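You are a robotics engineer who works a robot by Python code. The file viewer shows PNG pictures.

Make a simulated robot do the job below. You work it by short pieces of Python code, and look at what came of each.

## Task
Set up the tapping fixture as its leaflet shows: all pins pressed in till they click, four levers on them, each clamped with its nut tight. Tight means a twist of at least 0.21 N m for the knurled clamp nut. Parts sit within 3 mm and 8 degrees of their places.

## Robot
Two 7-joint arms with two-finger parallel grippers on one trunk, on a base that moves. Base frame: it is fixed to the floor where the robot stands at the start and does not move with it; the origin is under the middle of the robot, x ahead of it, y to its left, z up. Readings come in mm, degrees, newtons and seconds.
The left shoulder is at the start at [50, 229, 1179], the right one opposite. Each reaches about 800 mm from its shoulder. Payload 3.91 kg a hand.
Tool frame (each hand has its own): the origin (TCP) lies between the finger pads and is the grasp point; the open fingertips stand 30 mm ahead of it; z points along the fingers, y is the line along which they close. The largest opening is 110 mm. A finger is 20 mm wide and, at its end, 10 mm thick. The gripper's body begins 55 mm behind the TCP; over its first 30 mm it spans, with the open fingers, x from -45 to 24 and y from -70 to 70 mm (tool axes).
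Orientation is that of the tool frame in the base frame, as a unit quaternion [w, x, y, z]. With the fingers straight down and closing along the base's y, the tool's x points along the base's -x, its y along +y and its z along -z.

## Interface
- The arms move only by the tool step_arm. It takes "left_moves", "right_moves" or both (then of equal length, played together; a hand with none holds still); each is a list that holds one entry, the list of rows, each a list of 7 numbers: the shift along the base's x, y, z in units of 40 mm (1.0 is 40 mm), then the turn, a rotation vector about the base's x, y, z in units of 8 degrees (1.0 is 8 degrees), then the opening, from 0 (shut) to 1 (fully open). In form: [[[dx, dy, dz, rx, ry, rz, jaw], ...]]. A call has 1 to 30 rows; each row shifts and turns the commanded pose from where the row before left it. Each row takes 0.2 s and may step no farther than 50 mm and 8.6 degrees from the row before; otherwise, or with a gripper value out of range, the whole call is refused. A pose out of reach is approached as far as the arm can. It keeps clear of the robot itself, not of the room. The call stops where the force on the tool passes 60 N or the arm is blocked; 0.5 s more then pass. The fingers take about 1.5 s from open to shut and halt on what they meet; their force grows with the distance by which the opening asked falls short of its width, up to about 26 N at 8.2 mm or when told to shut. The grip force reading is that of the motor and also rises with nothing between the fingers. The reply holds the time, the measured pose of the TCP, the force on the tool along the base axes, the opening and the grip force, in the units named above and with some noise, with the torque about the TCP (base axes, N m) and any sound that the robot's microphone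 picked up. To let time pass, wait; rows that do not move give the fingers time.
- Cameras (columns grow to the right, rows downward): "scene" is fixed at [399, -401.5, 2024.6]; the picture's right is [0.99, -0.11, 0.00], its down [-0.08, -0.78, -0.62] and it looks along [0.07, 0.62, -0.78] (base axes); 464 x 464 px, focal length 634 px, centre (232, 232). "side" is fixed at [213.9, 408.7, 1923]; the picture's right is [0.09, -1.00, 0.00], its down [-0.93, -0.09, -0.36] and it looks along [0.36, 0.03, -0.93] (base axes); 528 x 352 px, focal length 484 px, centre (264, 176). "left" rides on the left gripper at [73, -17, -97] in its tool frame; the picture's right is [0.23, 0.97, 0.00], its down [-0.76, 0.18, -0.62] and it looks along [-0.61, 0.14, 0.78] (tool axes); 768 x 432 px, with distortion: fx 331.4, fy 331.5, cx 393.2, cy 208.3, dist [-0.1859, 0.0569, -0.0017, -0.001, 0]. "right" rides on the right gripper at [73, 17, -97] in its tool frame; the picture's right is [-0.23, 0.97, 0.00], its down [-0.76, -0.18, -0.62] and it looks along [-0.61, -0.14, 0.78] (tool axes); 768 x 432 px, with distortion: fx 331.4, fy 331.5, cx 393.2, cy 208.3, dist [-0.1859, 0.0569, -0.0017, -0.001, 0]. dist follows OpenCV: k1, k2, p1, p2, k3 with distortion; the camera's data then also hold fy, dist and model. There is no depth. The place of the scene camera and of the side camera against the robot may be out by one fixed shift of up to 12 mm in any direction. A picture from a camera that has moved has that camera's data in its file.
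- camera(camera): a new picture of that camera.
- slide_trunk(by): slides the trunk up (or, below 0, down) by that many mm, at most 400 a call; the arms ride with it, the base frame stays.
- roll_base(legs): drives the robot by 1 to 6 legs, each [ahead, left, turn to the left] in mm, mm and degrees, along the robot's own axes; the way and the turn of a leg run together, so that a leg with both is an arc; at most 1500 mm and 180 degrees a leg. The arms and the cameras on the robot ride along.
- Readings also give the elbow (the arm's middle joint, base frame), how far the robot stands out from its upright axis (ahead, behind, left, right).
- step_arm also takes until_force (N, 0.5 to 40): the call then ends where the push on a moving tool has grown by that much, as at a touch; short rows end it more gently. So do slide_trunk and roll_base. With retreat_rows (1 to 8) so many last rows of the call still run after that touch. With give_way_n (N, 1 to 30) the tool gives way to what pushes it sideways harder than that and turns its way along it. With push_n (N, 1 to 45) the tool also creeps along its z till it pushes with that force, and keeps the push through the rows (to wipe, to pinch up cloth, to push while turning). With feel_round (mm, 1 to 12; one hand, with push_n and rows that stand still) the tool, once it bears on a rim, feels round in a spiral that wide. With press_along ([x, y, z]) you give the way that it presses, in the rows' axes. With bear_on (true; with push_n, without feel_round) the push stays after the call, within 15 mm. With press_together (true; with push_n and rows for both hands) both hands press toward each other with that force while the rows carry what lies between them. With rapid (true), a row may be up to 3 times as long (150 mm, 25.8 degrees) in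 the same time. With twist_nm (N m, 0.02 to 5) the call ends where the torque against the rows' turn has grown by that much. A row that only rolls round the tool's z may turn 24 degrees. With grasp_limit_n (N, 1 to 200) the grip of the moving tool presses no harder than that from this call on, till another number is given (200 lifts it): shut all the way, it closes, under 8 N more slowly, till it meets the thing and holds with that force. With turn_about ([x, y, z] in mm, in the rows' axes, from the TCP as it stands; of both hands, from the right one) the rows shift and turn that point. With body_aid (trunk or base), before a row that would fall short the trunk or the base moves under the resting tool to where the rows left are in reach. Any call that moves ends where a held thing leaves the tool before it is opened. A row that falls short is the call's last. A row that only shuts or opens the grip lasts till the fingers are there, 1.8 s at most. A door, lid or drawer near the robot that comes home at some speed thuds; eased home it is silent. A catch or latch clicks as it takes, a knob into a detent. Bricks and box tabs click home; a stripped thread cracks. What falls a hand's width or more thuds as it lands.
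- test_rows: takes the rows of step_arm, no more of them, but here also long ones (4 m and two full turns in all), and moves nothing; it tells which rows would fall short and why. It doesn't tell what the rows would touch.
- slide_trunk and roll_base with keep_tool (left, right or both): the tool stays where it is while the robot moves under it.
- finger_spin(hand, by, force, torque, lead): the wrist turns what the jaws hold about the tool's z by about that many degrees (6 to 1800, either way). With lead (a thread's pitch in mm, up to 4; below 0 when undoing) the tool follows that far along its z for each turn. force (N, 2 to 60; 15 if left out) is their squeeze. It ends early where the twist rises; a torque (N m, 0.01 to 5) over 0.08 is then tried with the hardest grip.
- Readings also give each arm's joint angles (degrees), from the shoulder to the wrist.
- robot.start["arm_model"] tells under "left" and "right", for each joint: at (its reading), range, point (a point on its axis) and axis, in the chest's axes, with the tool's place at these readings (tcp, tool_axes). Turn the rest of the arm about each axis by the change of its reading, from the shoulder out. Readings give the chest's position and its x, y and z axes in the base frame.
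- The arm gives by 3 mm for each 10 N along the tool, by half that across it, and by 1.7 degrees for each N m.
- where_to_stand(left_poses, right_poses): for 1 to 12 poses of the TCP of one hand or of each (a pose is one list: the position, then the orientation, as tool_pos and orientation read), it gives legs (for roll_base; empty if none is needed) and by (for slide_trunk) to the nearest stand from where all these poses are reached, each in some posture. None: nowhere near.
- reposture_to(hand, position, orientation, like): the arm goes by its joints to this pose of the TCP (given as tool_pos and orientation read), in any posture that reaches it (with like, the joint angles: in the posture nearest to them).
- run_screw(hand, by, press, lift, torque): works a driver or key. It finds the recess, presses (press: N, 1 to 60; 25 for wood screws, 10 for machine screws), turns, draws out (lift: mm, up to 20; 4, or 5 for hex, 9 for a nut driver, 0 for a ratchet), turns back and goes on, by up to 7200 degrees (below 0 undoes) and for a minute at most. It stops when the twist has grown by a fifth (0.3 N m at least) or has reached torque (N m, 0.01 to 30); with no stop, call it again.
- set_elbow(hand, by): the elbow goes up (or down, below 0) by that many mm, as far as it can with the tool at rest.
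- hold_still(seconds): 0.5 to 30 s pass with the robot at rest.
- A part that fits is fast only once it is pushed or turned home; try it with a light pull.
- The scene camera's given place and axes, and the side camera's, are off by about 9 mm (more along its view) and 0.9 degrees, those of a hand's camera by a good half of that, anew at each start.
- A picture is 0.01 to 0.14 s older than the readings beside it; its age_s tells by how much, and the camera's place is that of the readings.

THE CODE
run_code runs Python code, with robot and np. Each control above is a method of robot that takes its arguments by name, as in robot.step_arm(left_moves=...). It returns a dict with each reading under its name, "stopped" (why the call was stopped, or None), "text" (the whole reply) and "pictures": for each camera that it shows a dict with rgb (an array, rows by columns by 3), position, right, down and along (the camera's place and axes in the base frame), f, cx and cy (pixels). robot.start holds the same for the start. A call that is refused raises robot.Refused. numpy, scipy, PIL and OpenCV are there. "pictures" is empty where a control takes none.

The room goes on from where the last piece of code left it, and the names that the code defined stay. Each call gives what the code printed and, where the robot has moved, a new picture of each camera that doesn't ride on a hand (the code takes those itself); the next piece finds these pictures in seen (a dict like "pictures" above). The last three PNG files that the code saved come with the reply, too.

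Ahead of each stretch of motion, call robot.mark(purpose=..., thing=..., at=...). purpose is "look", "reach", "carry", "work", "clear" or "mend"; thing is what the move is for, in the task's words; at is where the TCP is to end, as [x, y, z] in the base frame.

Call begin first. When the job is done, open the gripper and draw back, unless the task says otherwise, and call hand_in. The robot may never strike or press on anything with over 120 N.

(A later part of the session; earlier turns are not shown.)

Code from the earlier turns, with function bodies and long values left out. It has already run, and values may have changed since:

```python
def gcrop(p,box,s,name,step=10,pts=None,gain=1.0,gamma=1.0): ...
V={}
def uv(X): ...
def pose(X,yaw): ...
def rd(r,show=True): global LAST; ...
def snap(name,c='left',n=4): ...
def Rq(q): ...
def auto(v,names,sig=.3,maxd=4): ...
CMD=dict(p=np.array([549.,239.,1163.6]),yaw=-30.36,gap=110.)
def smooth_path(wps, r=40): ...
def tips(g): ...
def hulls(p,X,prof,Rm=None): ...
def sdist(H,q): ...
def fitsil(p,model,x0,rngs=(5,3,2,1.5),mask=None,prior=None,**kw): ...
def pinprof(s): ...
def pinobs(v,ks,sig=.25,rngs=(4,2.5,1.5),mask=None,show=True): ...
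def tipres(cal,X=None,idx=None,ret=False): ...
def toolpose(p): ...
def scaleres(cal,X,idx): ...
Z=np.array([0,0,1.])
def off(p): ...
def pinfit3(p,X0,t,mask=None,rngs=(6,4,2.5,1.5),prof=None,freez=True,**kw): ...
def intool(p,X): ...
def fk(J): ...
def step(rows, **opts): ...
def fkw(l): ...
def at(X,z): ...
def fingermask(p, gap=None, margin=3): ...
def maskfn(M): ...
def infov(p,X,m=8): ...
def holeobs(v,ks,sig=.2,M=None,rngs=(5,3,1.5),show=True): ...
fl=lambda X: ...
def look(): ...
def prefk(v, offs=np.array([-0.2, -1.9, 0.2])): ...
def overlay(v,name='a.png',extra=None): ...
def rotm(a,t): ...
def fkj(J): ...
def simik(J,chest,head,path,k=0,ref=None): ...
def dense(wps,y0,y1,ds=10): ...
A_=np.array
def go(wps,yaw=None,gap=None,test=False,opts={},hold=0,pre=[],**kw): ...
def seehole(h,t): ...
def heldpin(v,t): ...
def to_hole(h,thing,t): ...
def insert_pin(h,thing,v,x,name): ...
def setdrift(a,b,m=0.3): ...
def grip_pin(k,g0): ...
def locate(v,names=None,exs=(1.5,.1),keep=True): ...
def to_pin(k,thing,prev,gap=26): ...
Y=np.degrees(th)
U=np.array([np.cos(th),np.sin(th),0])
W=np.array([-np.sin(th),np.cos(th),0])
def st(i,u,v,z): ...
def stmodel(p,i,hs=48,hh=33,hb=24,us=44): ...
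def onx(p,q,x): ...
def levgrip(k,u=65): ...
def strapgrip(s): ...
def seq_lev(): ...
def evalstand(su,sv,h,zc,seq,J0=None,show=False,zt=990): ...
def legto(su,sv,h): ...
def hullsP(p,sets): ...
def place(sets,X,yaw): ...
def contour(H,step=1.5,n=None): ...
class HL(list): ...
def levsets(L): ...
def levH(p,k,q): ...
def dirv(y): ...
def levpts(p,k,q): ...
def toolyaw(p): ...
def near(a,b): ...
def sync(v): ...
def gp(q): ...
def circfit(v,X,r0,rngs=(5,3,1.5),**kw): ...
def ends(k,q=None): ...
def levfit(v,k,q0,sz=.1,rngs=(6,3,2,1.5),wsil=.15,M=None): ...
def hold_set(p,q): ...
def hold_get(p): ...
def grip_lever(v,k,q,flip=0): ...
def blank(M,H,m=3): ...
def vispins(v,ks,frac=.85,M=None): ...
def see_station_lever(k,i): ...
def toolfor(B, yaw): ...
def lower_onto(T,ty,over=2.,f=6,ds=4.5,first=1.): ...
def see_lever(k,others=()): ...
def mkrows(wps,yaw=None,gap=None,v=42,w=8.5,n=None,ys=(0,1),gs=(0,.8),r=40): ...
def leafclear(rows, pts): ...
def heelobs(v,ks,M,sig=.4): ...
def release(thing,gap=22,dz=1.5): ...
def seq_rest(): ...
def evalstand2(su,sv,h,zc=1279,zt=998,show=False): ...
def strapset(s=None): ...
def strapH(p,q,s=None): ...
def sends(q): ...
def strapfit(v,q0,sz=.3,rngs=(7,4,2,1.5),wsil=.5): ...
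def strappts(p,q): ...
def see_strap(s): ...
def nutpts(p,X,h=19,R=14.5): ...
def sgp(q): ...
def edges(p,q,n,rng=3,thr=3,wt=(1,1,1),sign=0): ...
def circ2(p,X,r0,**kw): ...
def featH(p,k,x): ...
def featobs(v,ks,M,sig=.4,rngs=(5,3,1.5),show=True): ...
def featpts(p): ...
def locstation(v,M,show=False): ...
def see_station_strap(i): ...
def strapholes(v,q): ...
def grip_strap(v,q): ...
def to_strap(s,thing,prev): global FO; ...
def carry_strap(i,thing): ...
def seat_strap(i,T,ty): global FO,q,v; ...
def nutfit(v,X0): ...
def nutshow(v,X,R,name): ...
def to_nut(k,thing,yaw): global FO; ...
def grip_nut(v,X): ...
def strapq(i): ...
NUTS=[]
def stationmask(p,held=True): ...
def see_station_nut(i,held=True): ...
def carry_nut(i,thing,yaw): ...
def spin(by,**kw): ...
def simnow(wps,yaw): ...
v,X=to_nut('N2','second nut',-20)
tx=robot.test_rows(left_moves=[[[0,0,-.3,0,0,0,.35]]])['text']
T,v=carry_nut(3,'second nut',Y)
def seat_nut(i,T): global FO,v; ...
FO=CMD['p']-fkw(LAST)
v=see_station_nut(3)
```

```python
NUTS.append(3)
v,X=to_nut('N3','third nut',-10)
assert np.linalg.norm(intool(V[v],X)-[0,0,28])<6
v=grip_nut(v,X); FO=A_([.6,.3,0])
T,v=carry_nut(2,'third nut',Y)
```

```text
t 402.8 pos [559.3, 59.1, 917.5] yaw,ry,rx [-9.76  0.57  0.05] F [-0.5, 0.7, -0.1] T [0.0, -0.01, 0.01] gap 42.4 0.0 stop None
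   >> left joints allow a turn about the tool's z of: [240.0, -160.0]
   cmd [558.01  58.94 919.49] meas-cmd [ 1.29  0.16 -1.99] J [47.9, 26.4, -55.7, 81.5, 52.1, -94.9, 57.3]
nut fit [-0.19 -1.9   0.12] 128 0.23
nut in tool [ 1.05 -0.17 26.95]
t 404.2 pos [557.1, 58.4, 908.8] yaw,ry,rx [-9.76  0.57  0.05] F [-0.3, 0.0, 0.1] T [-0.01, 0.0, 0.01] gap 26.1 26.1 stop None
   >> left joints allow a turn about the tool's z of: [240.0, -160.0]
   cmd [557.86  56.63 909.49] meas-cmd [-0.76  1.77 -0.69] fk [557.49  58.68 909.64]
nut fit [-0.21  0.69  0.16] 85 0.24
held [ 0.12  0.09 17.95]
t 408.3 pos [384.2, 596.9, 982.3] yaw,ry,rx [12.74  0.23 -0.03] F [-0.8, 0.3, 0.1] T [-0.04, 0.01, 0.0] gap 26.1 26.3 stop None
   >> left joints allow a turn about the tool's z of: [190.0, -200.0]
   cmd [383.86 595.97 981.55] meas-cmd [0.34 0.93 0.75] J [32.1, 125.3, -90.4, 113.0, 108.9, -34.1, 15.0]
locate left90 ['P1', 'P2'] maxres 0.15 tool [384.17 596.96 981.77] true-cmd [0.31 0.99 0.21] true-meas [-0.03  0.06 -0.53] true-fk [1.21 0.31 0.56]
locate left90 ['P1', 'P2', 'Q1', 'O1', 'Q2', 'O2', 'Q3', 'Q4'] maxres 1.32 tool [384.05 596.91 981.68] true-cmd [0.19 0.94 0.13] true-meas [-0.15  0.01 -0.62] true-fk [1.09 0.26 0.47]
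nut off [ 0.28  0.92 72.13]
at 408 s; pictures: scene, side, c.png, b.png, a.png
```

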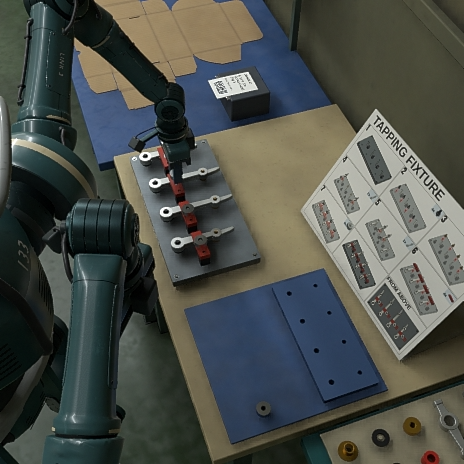

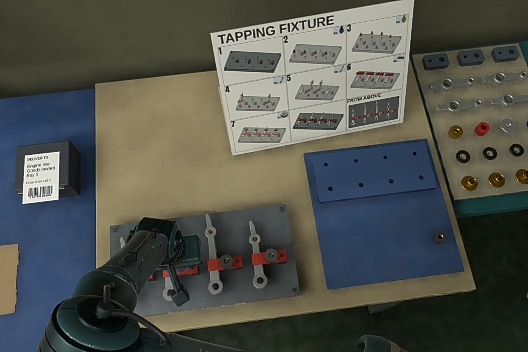

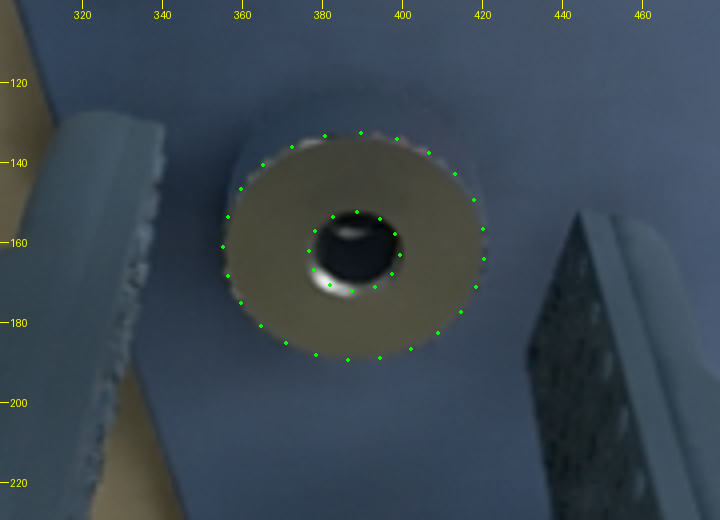

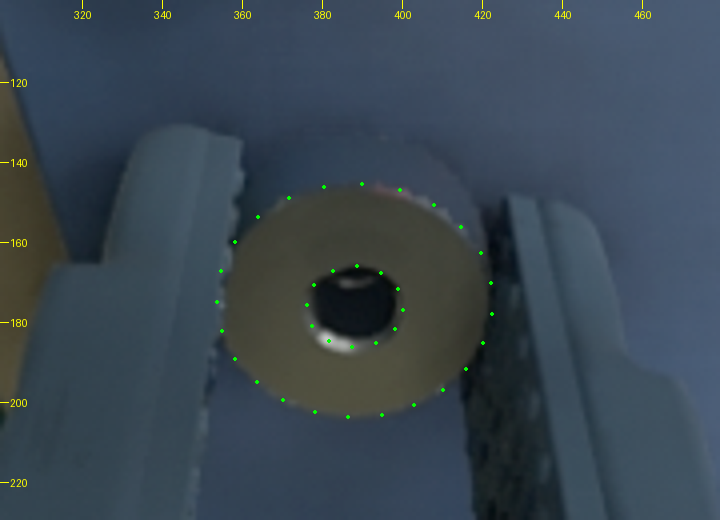

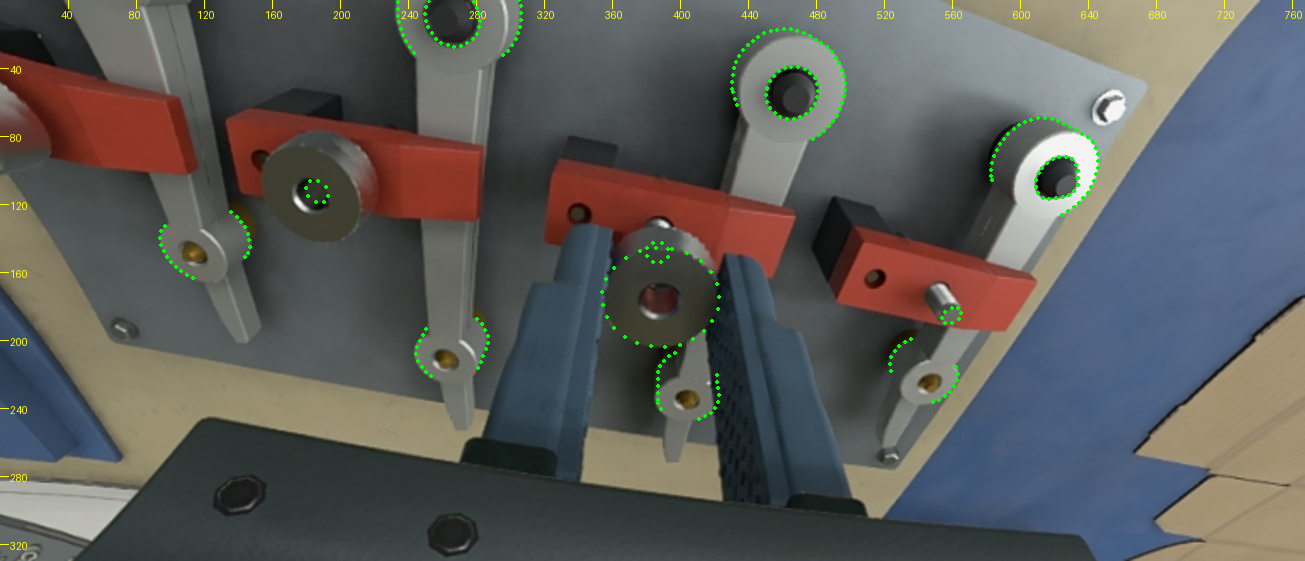

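```python
o=seat_nut(2,T)
assert 55<o[2]<58.5 and np.hypot(*o[:2])<1.5
robot.mark(purpose='work',thing='third nut',at=fl(CMD['p']-Z*4.5))
FO=CMD['p']-fkw(LAST)
r=spin(1800,force=15,torque=.3)
v=see_station_nut(2)
gcrop(V[v],(340,120,440,215),5,'c.png',gamma=.7)
```

```text
correction [-0.39 -0.87 -0.5 ] 0.0 20.128152098749183
t 410.6 pos [383.5, 596.0, 966.0] yaw,ry,rx [12.74  0.23 -0.03] F [-0.3, 0.1, 0.6] T [-0.04, 0.03, 0.01] gap 26.3 26.3 stop stopped in row 9 (left hand): the force on the tool changed by as much as was asked; the commanded pose now lies on the row's line, as far along as the tool got
   >> left joints allow a turn about the tool's z of: [190.0, -200.0] | stopped in row 9 (left hand): the force on the tool changed by as much as was asked; the commanded pose now lies on the row's line, as far along as the tool got
   cmd [383.5 596.  966. ] meas-cmd [0. 0. 0.] fk [382.98 595.64 966.72]
locate left91 ['P1', 'P2'] maxres 0.17 tool [383.88 595.82 967.33] true-cmd [ 0.38 -0.18  1.33] true-meas [ 0.38 -0.18  1.33] true-fk [0.91 0.19 0.61]
locate left91 ['P1', 'P2', 'Q1', 'O1', 'Q2', 'O2', 'Q3', 'Q4'] maxres 1.20 tool [383.79 595.74 967.35] true-cmd [ 0.29 -0.26  1.35] true-meas [ 0.29 -0.26  1.35] true-fk [0.81 0.11 0.63]
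nut off [-0.19 -0.16 57.8 ]
t 478.0 pos [383.5, 596.1, 960.6] yaw,ry,rx [98.03  0.17  0.15] F [0.1, 0.2, 0.7] T [0.0, -0.01, 0.01] gap 40.9 0.0 stop the twist at the wrist rose to the torque asked for
   >> fingers rolled: 1472.0 | strokes: 12 | stopped: the twist at the wrist rose to the torque asked for
[5.7, 123.1, -80.2, 111.7, 130.1, -18.5, 86.9] [384.01 596.97 961.8 ]
locate left92 ['Q2'] maxres 0.04 tool [383.87 596.78 961.62] true-cmd [-0.14 -0.19 -0.19] true-meas [0.37 0.68 1.02] true-fk [ 0.67 -0.09  0.44]
nut off [ 0.16  0.66 52.06]
at 478 s; pictures: scene, side, b.png, a.png, c.png
```

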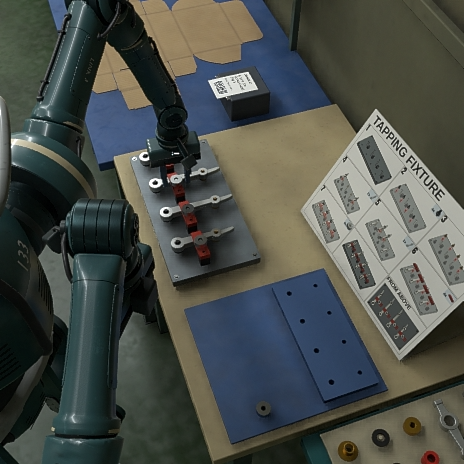

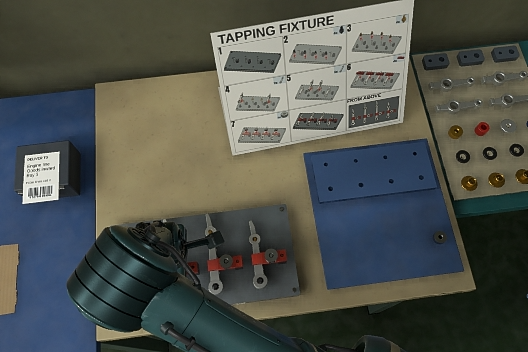

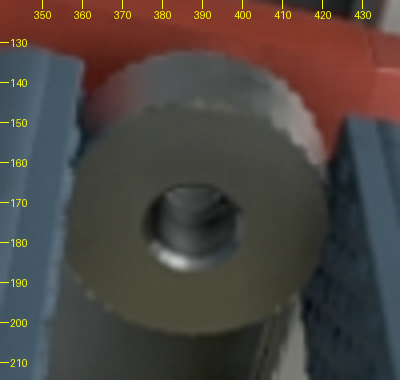

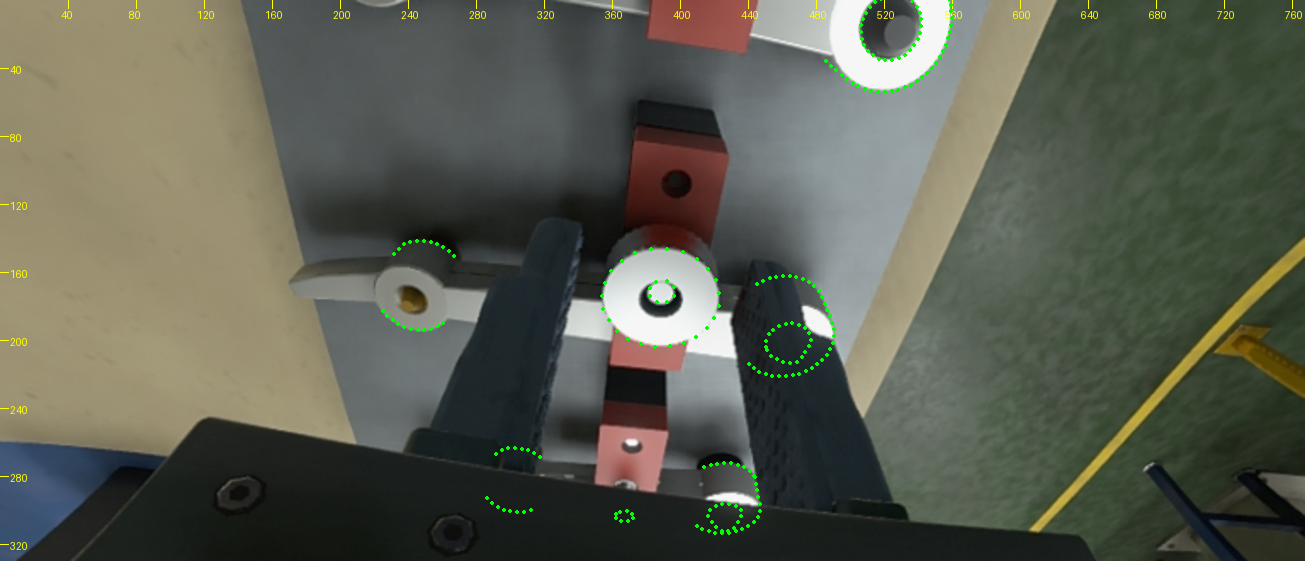

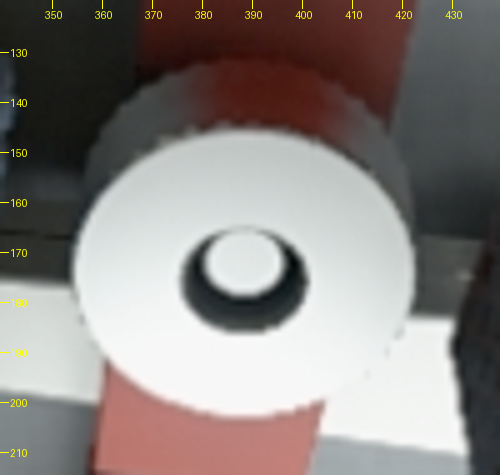

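```python
NUTS.append(2)
v,X=to_nut('N4','fourth nut',25)
assert np.linalg.norm(intool(V[v],X)-[0,0,28])<6
v=grip_nut(v,X); FO=A_([1,.3,0.3])
T,v=carry_nut(1,'fourth nut',Y)
```

```text
t 484.5 pos [506.5, 54.0, 919.1] yaw,ry,rx [24.71 -0.2   0.16] F [0.6, 0.2, -0.2] T [-0.01, 0.01, 0.03] gap 40.9 0.0 stop None
   >> left joints allow a turn about the tool's z of: [280.0, -110.0]
   cmd [508.97  53.59 919.49] meas-cmd [-2.47  0.41 -0.39] J [54.6, 31.7, -72.5, 92.6, 60.1, -88.9, 106.3]
nut fit [-0.59 -1.08  0.12] 126 0.24
nut in tool [-0.19 -0.01 28.2 ]
t 485.7 pos [509.5, 53.2, 909.3] yaw,ry,rx [24.71 -0.2   0.16] F [0.5, -0.8, -0.6] T [0.02, -0.03, 0.02] gap 27.0 25.9 stop None
   >> left joints allow a turn about the tool's z of: [280.0, -110.0]
   cmd [508.24  52.09 909.49] meas-cmd [ 1.26  1.11 -0.19] fk [509.14  53.92 909.66]
nut fit [-0.05 -0.06  0.15] 89 0.24
held [ 1.39  0.11 17.96]
t 490.2 pos [364.7, 686.4, 980.4] yaw,ry,rx [12.74 -0.32  0.27] F [-0.8, -0.8, -0.6] T [0.02, -0.01, 0.0] gap 27.0 25.8 stop None
   >> left joints allow a turn about the tool's z of: [170.0, -210.0]
   cmd [364.92 686.03 981.55] meas-cmd [-0.22  0.37 -1.15] J [53.8, 126.9, -105.0, 96.9, 112.4, -45.0, -4.6]
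locate left95 ['P1'] maxres 0.01 tool [365.43 687.74 981.38] true-cmd [ 0.51  1.71 -0.18] true-meas [0.73 1.34 0.98] true-fk [1.1  0.25 0.3 ]
locate left95 ['P1', 'O1', 'Q2', 'Q3'] maxres 0.16 tool [365.49 687.82 980.98] true-cmd [ 0.57  1.79 -0.57] true-meas [0.79 1.42 0.58] true-fk [ 1.16  0.34 -0.09]
nut off [ 1.05  1.7  71.42]
at 490 s; pictures: scene, side, c.png, b.png, a.png
```

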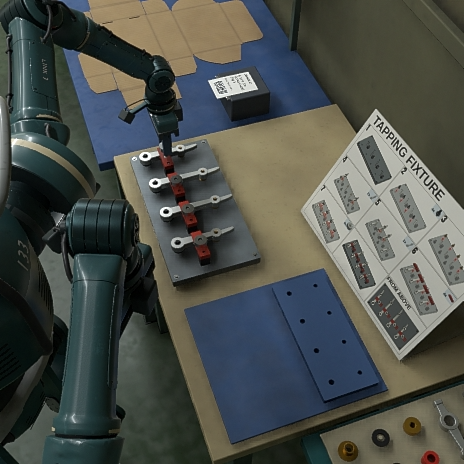

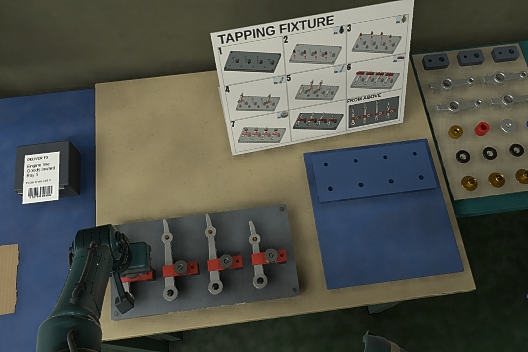

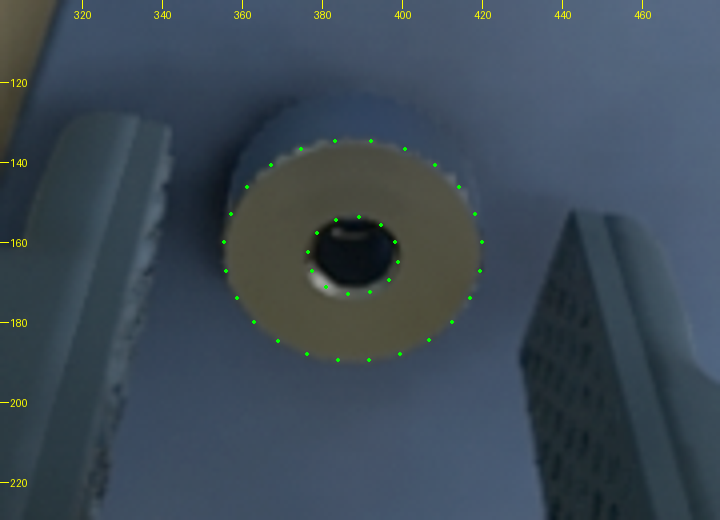

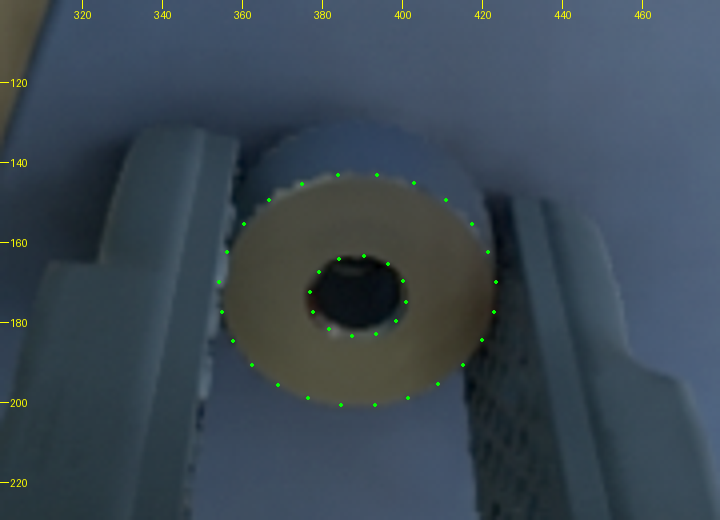

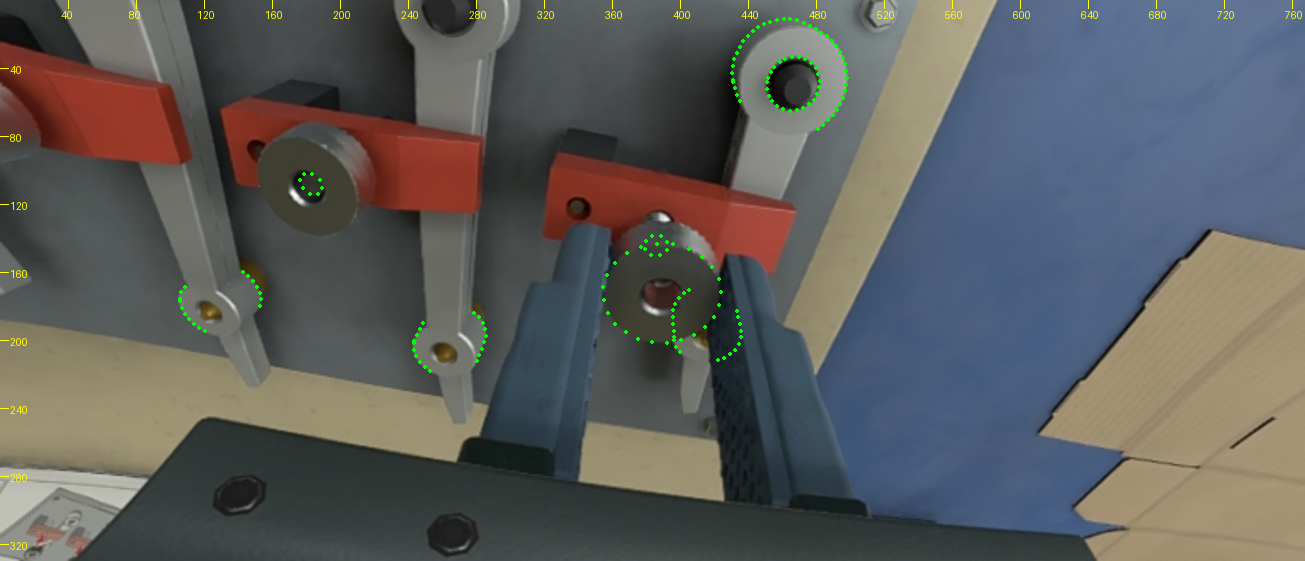

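```python
o=seat_nut(1,T-U*.2)
assert 55<o[2]<58.5 and np.hypot(*o[:2])<1.5
robot.mark(purpose='work',thing='fourth nut',at=fl(CMD['p']-Z*4.5))
FO=CMD['p']-fkw(LAST)
r=spin(1800,force=15,torque=.3)
v=see_station_nut(1)
gcrop(V[v],(340,120,440,215),5,'c.png',gamma=.7)
```

```text
t 490.7 pos [365.5, 688.0, 976.9] yaw,ry,rx [12.63 -0.44  0.16] F [0.3, 0.4, -0.1] T [0.02, -0.01, -0.01] gap 27.0 26.1 stop None
   >> left joints allow a turn about the tool's z of: [170.0, -210.0]
   cmd [364.81 686.2  977.25] meas-cmd [ 0.69  1.8  -0.35] fk [364.08 686.37 978.08]
locate left96 ['P1'] maxres 0.01 tool [365.32 686.82 978.03] true-cmd [0.51 0.61 0.78] true-meas [-0.18 -1.18  1.13] true-fk [ 1.24  0.45 -0.05]
locate left96 ['P1', 'O1', 'Q2', 'Q3'] maxres 0.32 tool [365.3  686.67 978.05] true-cmd [0.49 0.47 0.8 ] true-meas [-0.2  -1.33  1.15] true-fk [ 1.22  0.3  -0.03]
nut off [ 0.64  0.62 68.49]
correction [-0.72 -0.54 -0.5 ] 0.0 16.500975302937718
t 492.7 pos [364.5, 686.6, 967.0] yaw,ry,rx [12.63 -0.44  0.16] F [2.6, -0.1, 0.3] T [-0.02, 0.02, 0.0] gap 27.0 25.7 stop stopped in row 8 (left hand): the force on the tool changed by as much as was asked; the commanded pose now lies on the row's line, as far along as the tool got
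   >> left joints allow a turn about the tool's z of: [170.0, -210.0] | stopped in row 8 (left hand): the force on the tool changed by as much as was asked; the commanded pose now lies on the row's line, as far along as the tool got
   cmd [364.5 686.6 967. ] meas-cmd [0. 0. 0.] fk [363.34 686.55 966.94]
locate left97 ['P1'] maxres 0.03 tool [364.89 686.42 966.81] true-cmd [ 0.39 -0.18 -0.19] true-meas [ 0.39 -0.18 -0.19] true-fk [ 1.55 -0.13 -0.13]
locate left97 ['P1', 'O1', 'Q2', 'Q3'] maxres 0.41 tool [364.87 686.35 966.61] true-cmd [ 0.37 -0.25 -0.39] true-meas [ 0.37 -0.25 -0.39] true-fk [ 1.53 -0.2  -0.33]
nut off [ 0.17  0.38 57.04]
t 558.5 pos [362.4, 685.2, 959.4] yaw,ry,rx [41.95 -0.65  0.86] F [-0.7, -0.4, 0.0] T [0.03, -0.06, 0.01] gap 41.9 0.1 stop the twist at the wrist rose to the torque asked for
   >> fingers rolled: 1470.0 | strokes: 12 | stopped: the twist at the wrist rose to the torque asked for
[42.3, 122.6, -104.8, 96.7, 120.7, -34.4, 21.5] [364.57 685.11 959.07]
locate left98 ['P1'] maxres 0.07 tool [363.64 685.57 959.35] true-cmd [-0.92  0.46  0.29] true-meas [ 1.24  0.37 -0.05] true-fk [ 0.61  0.26 -0.05]
locate left98 ['P1', 'Q1', 'O1', 'Q2'] maxres 0.33 tool [363.61 685.68 959.28] true-cmd [-0.95  0.57  0.21] true-meas [ 1.21  0.48 -0.12] true-fk [ 0.58  0.38 -0.12]
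nut off [-0.96 -0.45 49.7 ]
at 559 s; pictures: scene, side, b.png, a.png, c.png
```

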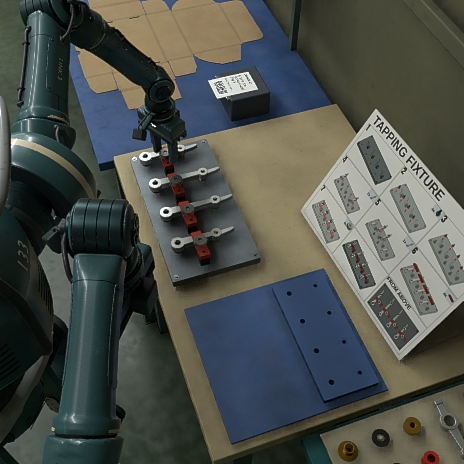

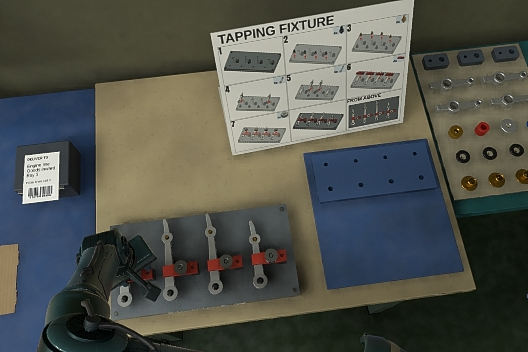

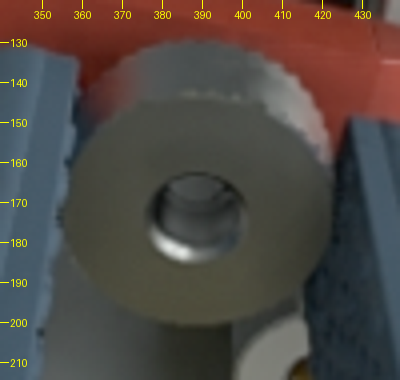

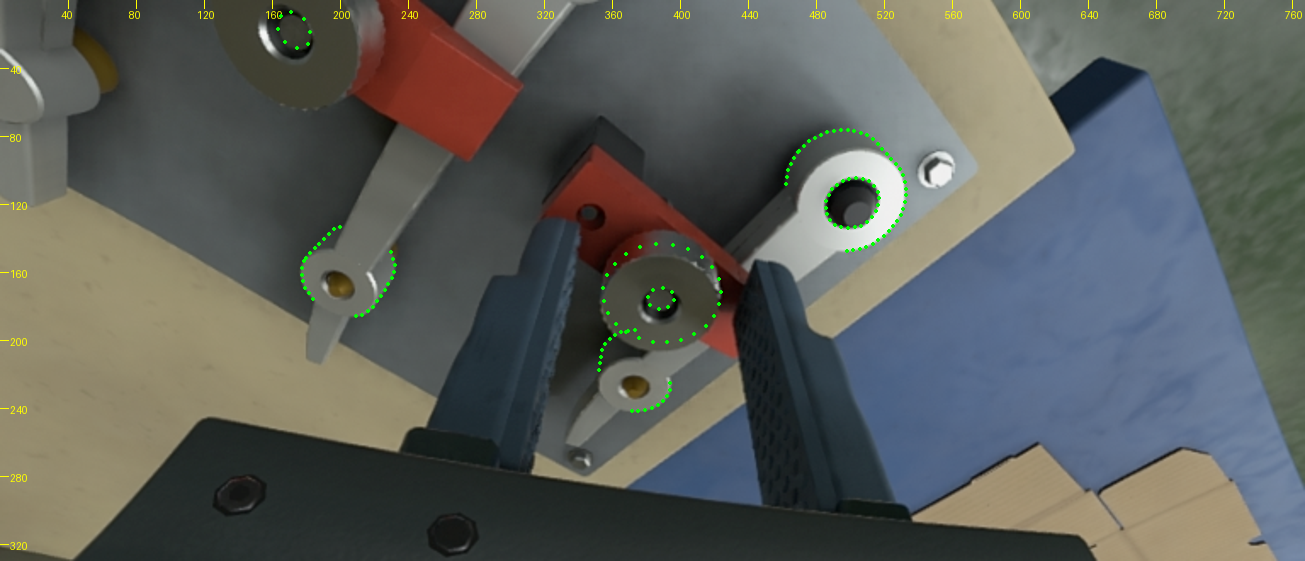

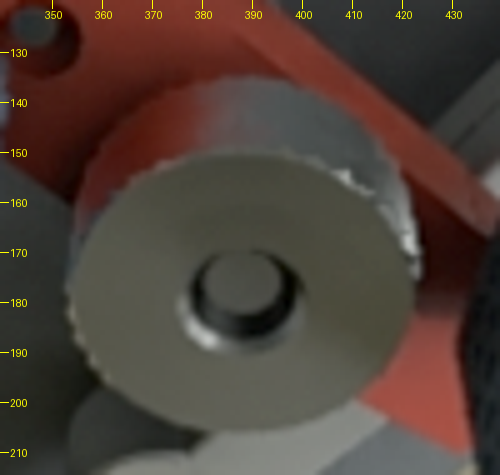

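```python
print(CMD, U, W)
wp=[at(CMD['p'],1020), at(CMD['p']+U*20-W*20,1080)]
print(wp)
try:
    r=go(wp,gap=110,gs=(.3,1),test=True)
    print(r if not isinstance(r,dict) else r.get('text'))
except Exception as e:
    print('ERR',e)
print(CMD)
```

```text
{'p': array([363.61, 685.68, 959.28]), 'yaw': np.float64(41.9797531192215), 'gap': 41.9} [0.98 0.22 0.  ] [-0.22  0.98  0.  ]
[array([ 363.61,  685.68, 1020.  ]), array([ 387.51,  670.56, 1080.  ])]
6 every row is in reach
None
{'p': array([363.61, 685.68, 959.28]), 'yaw': np.float64(41.9797531192215), 'gap': 41.9}
at 559 s; pictures: scene, side
```

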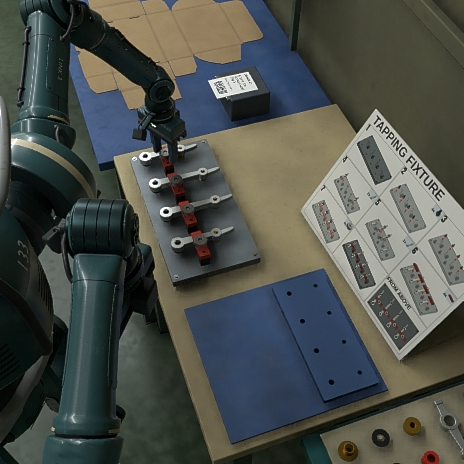

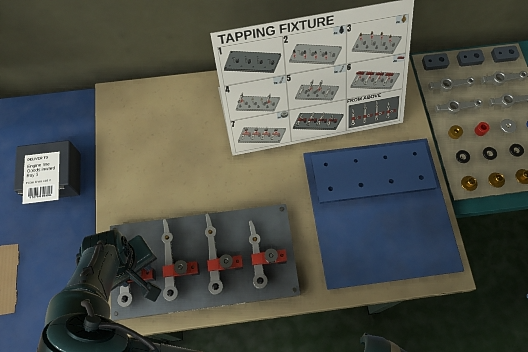

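```python
robot.mark(purpose='clear',thing='fourth knurled clamp nut',at=[float(x) for x in wp[-1]])
r=go(wp,gap=110,gs=(.3,1))
print(r['text'])
from PIL import Image
p=robot.camera(camera='left')['pictures']['left']
Image.fromarray(np.asarray(p['rgb']).astype('uint8')).resize((1536,864),Image.LANCZOS).save('fin_left.png')
p=robot.camera(camera='side')['pictures']['side']
im=Image.fromarray(np.asarray(p['rgb']).astype('uint8'))
im.crop((90,185,320,330)).resize((1380,870),Image.LANCZOS).save('fin_side.png')
p=robot.camera(camera='scene')['pictures']['scene']
im=Image.fromarray(np.asarray(p['rgb']).astype('uint8'))
im.crop((110,100,464,370)).resize((1416,1080),Image.LANCZOS).save('fin_scene.png')
```

```text
t 560.2 pos [385.7, 670.7, 1082.2] yaw,ry,rx [42.1  -0.63  1.23] F [-0.4, -0.1, -0.3] T [0.0, 0.02, 0.05] gap 109.8 0.0 stop None
   >> left joints allow a turn about the tool's z of: [200.0, -170.0]
   cmd [ 387.51  670.56 1080.  ] meas-cmd [-1.81  0.14  2.2 ] J [37.8, 136.4, -85.7, 102.7, 123.3, -51.2, 23.6]
time: 560.2
left_tool_pos: [385.7, 670.7, 1082.2]
left_orientation: [0.009, -0.359, 0.933, 0.008]
left_contact_force: [-0.4, -0.1, -0.3]
left_torque: [0.0, 0.02, 0.05]
left_finger_gap: 109.8
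left_grasp_force: 0.0
left_joint angles: [37.8, 136.4, -85.7, 102.7, 123.3, -51.2, 23.6]
left_elbow: [156.4, 570.1, 1445.0]
right_tool_pos: [305.8, 22.9, 1311.5]
right_orientation: [0.001, 0.216, 0.976, 0.0]
right_contact_force: [-0.4, -0.1, -0.3]
right_torque: [-0.01, 0.01, -0.02]
right_finger_gap: 110.0
right_grasp_force: 0.0
right_joint angles: [105.4, 5.7, -61.7, 103.1, -66.3, 114.1, -73.5]
right_elbow: [248.6, -243.0, 1372.4]
left joints allow a turn about the tool's z of: [200.0, -170.0]
trunk travel left (down, up): [-500.0, 3.0]
robot x, y, heading: [34.6, 122.4, -24.8]
stands out: [410.0, 295.0, 690.0, 305.0]
chest position: [36.0, 122.5, 1279.8]
chest axes: [[0.9066, -0.4221, 0.0001], [0.4221, 0.9066, 0.0001], [-0.0001, 0.0, 1.0]]
at 560 s; pictures: scene, side, fin_left.png, fin_side.png, fin_scene.png
```

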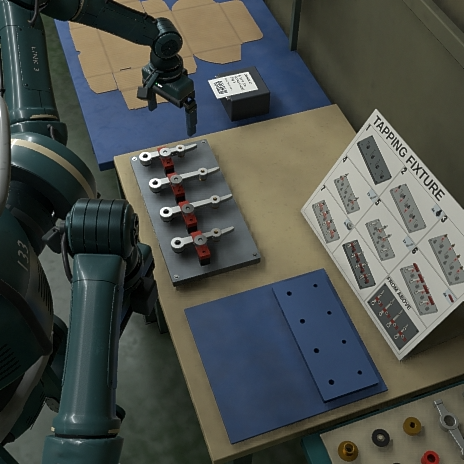

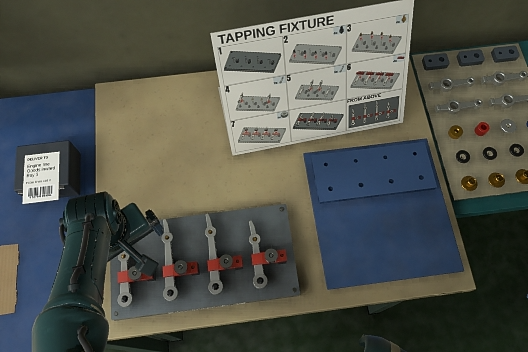

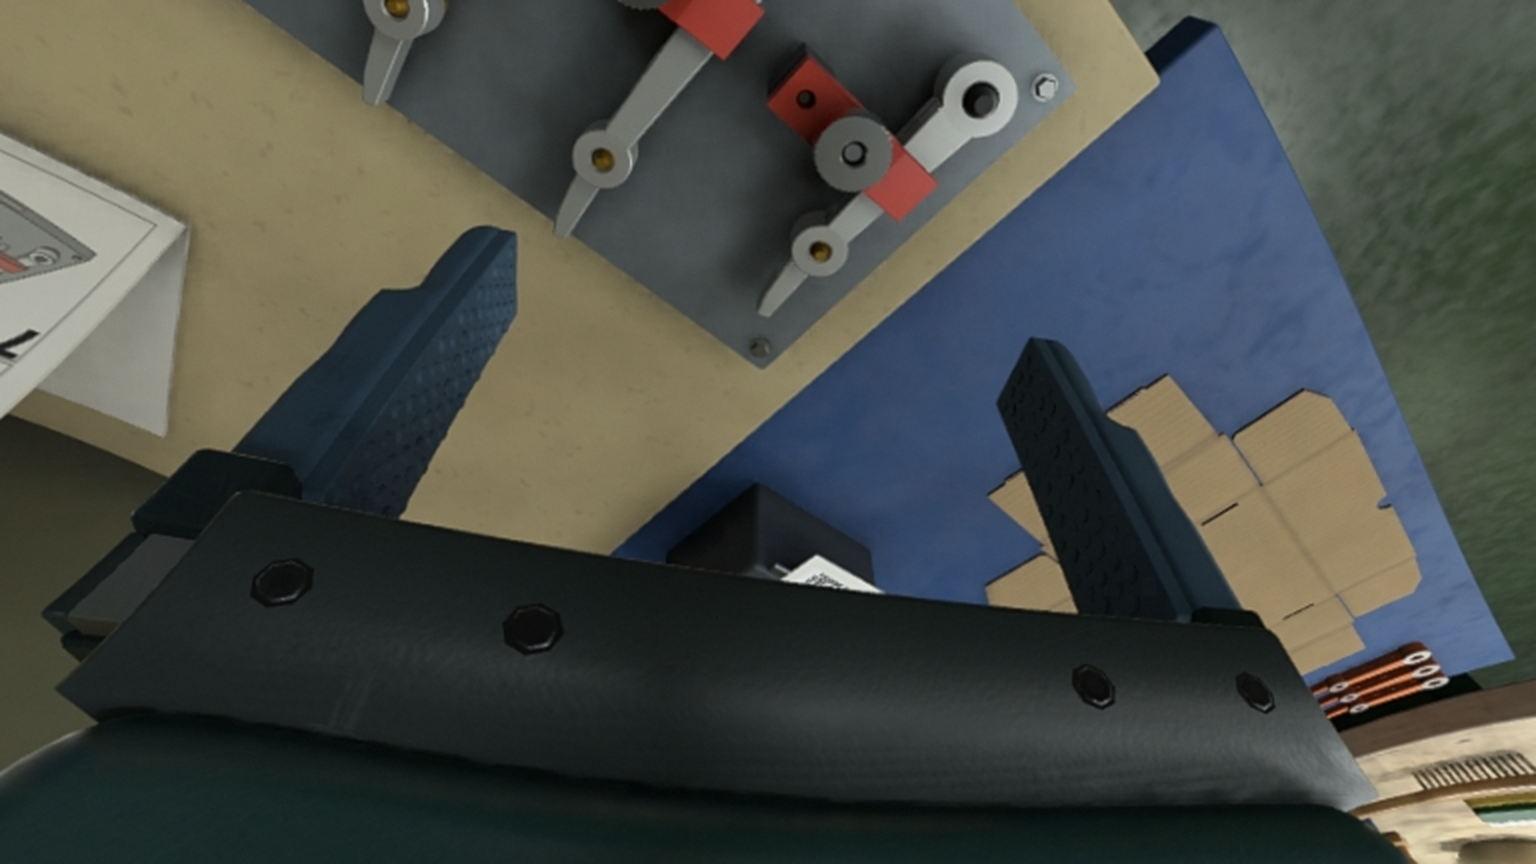

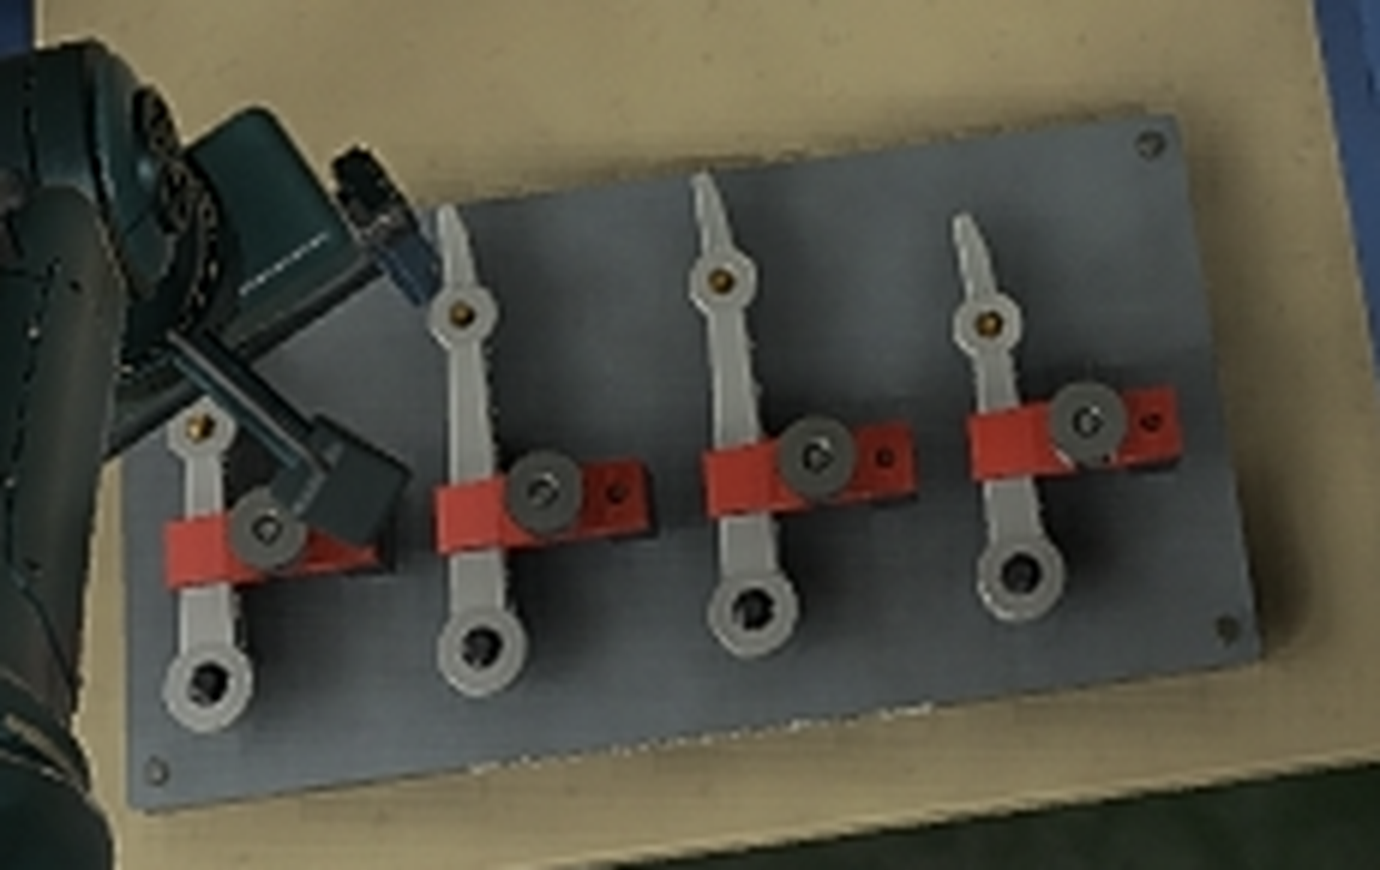

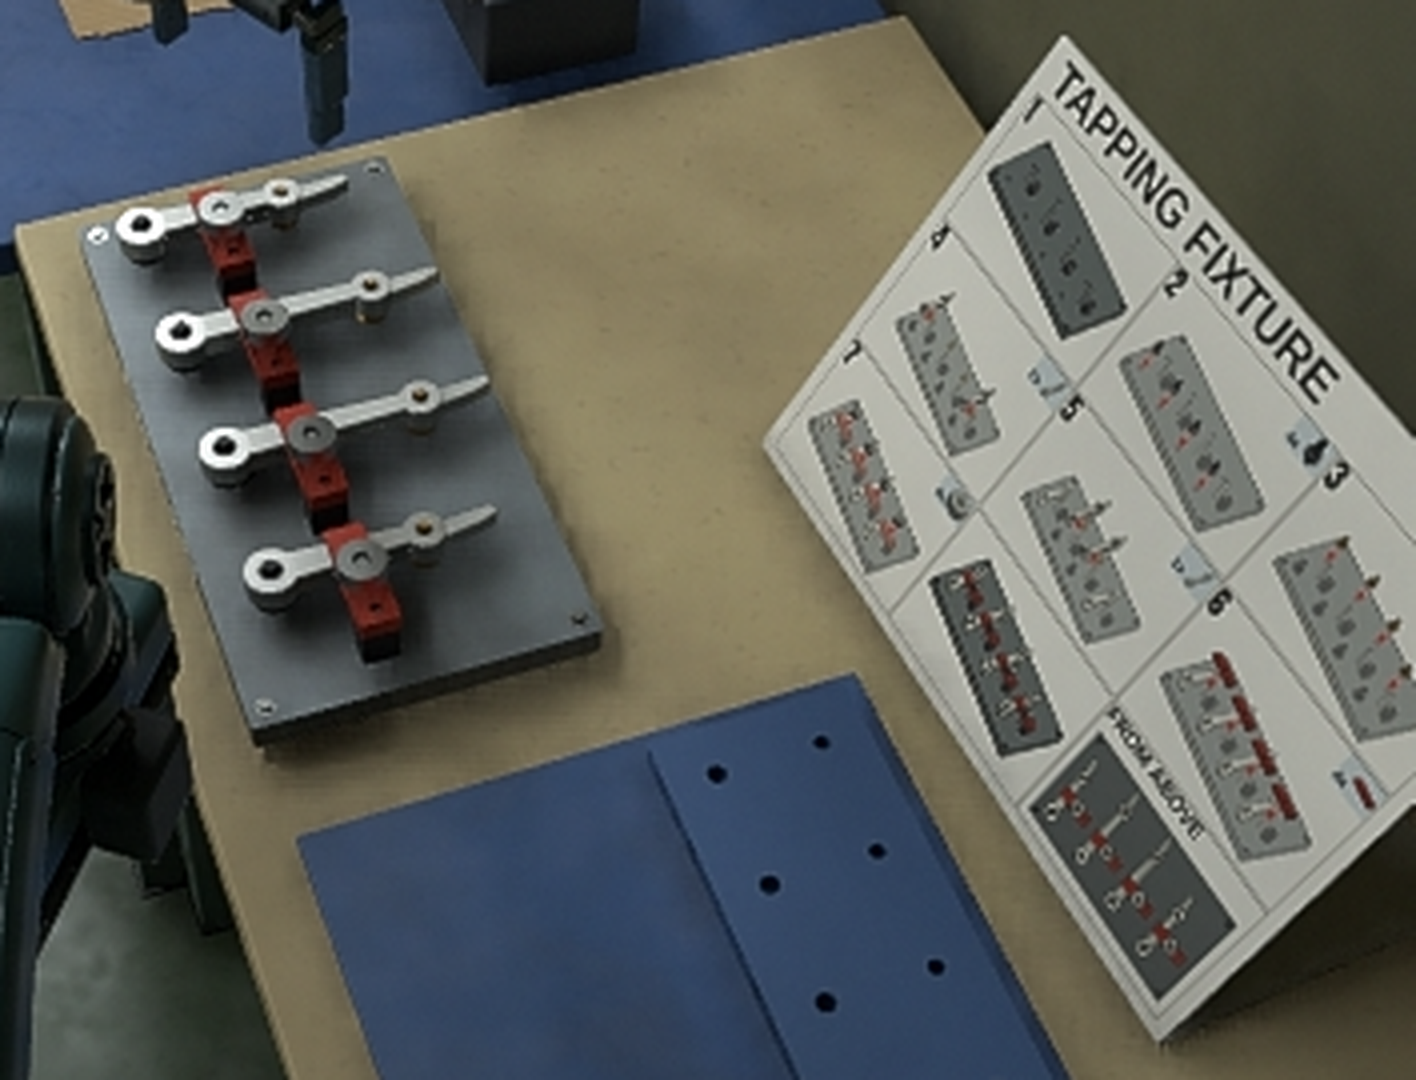

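Request:
hand_in()

```text
Handed in.
```

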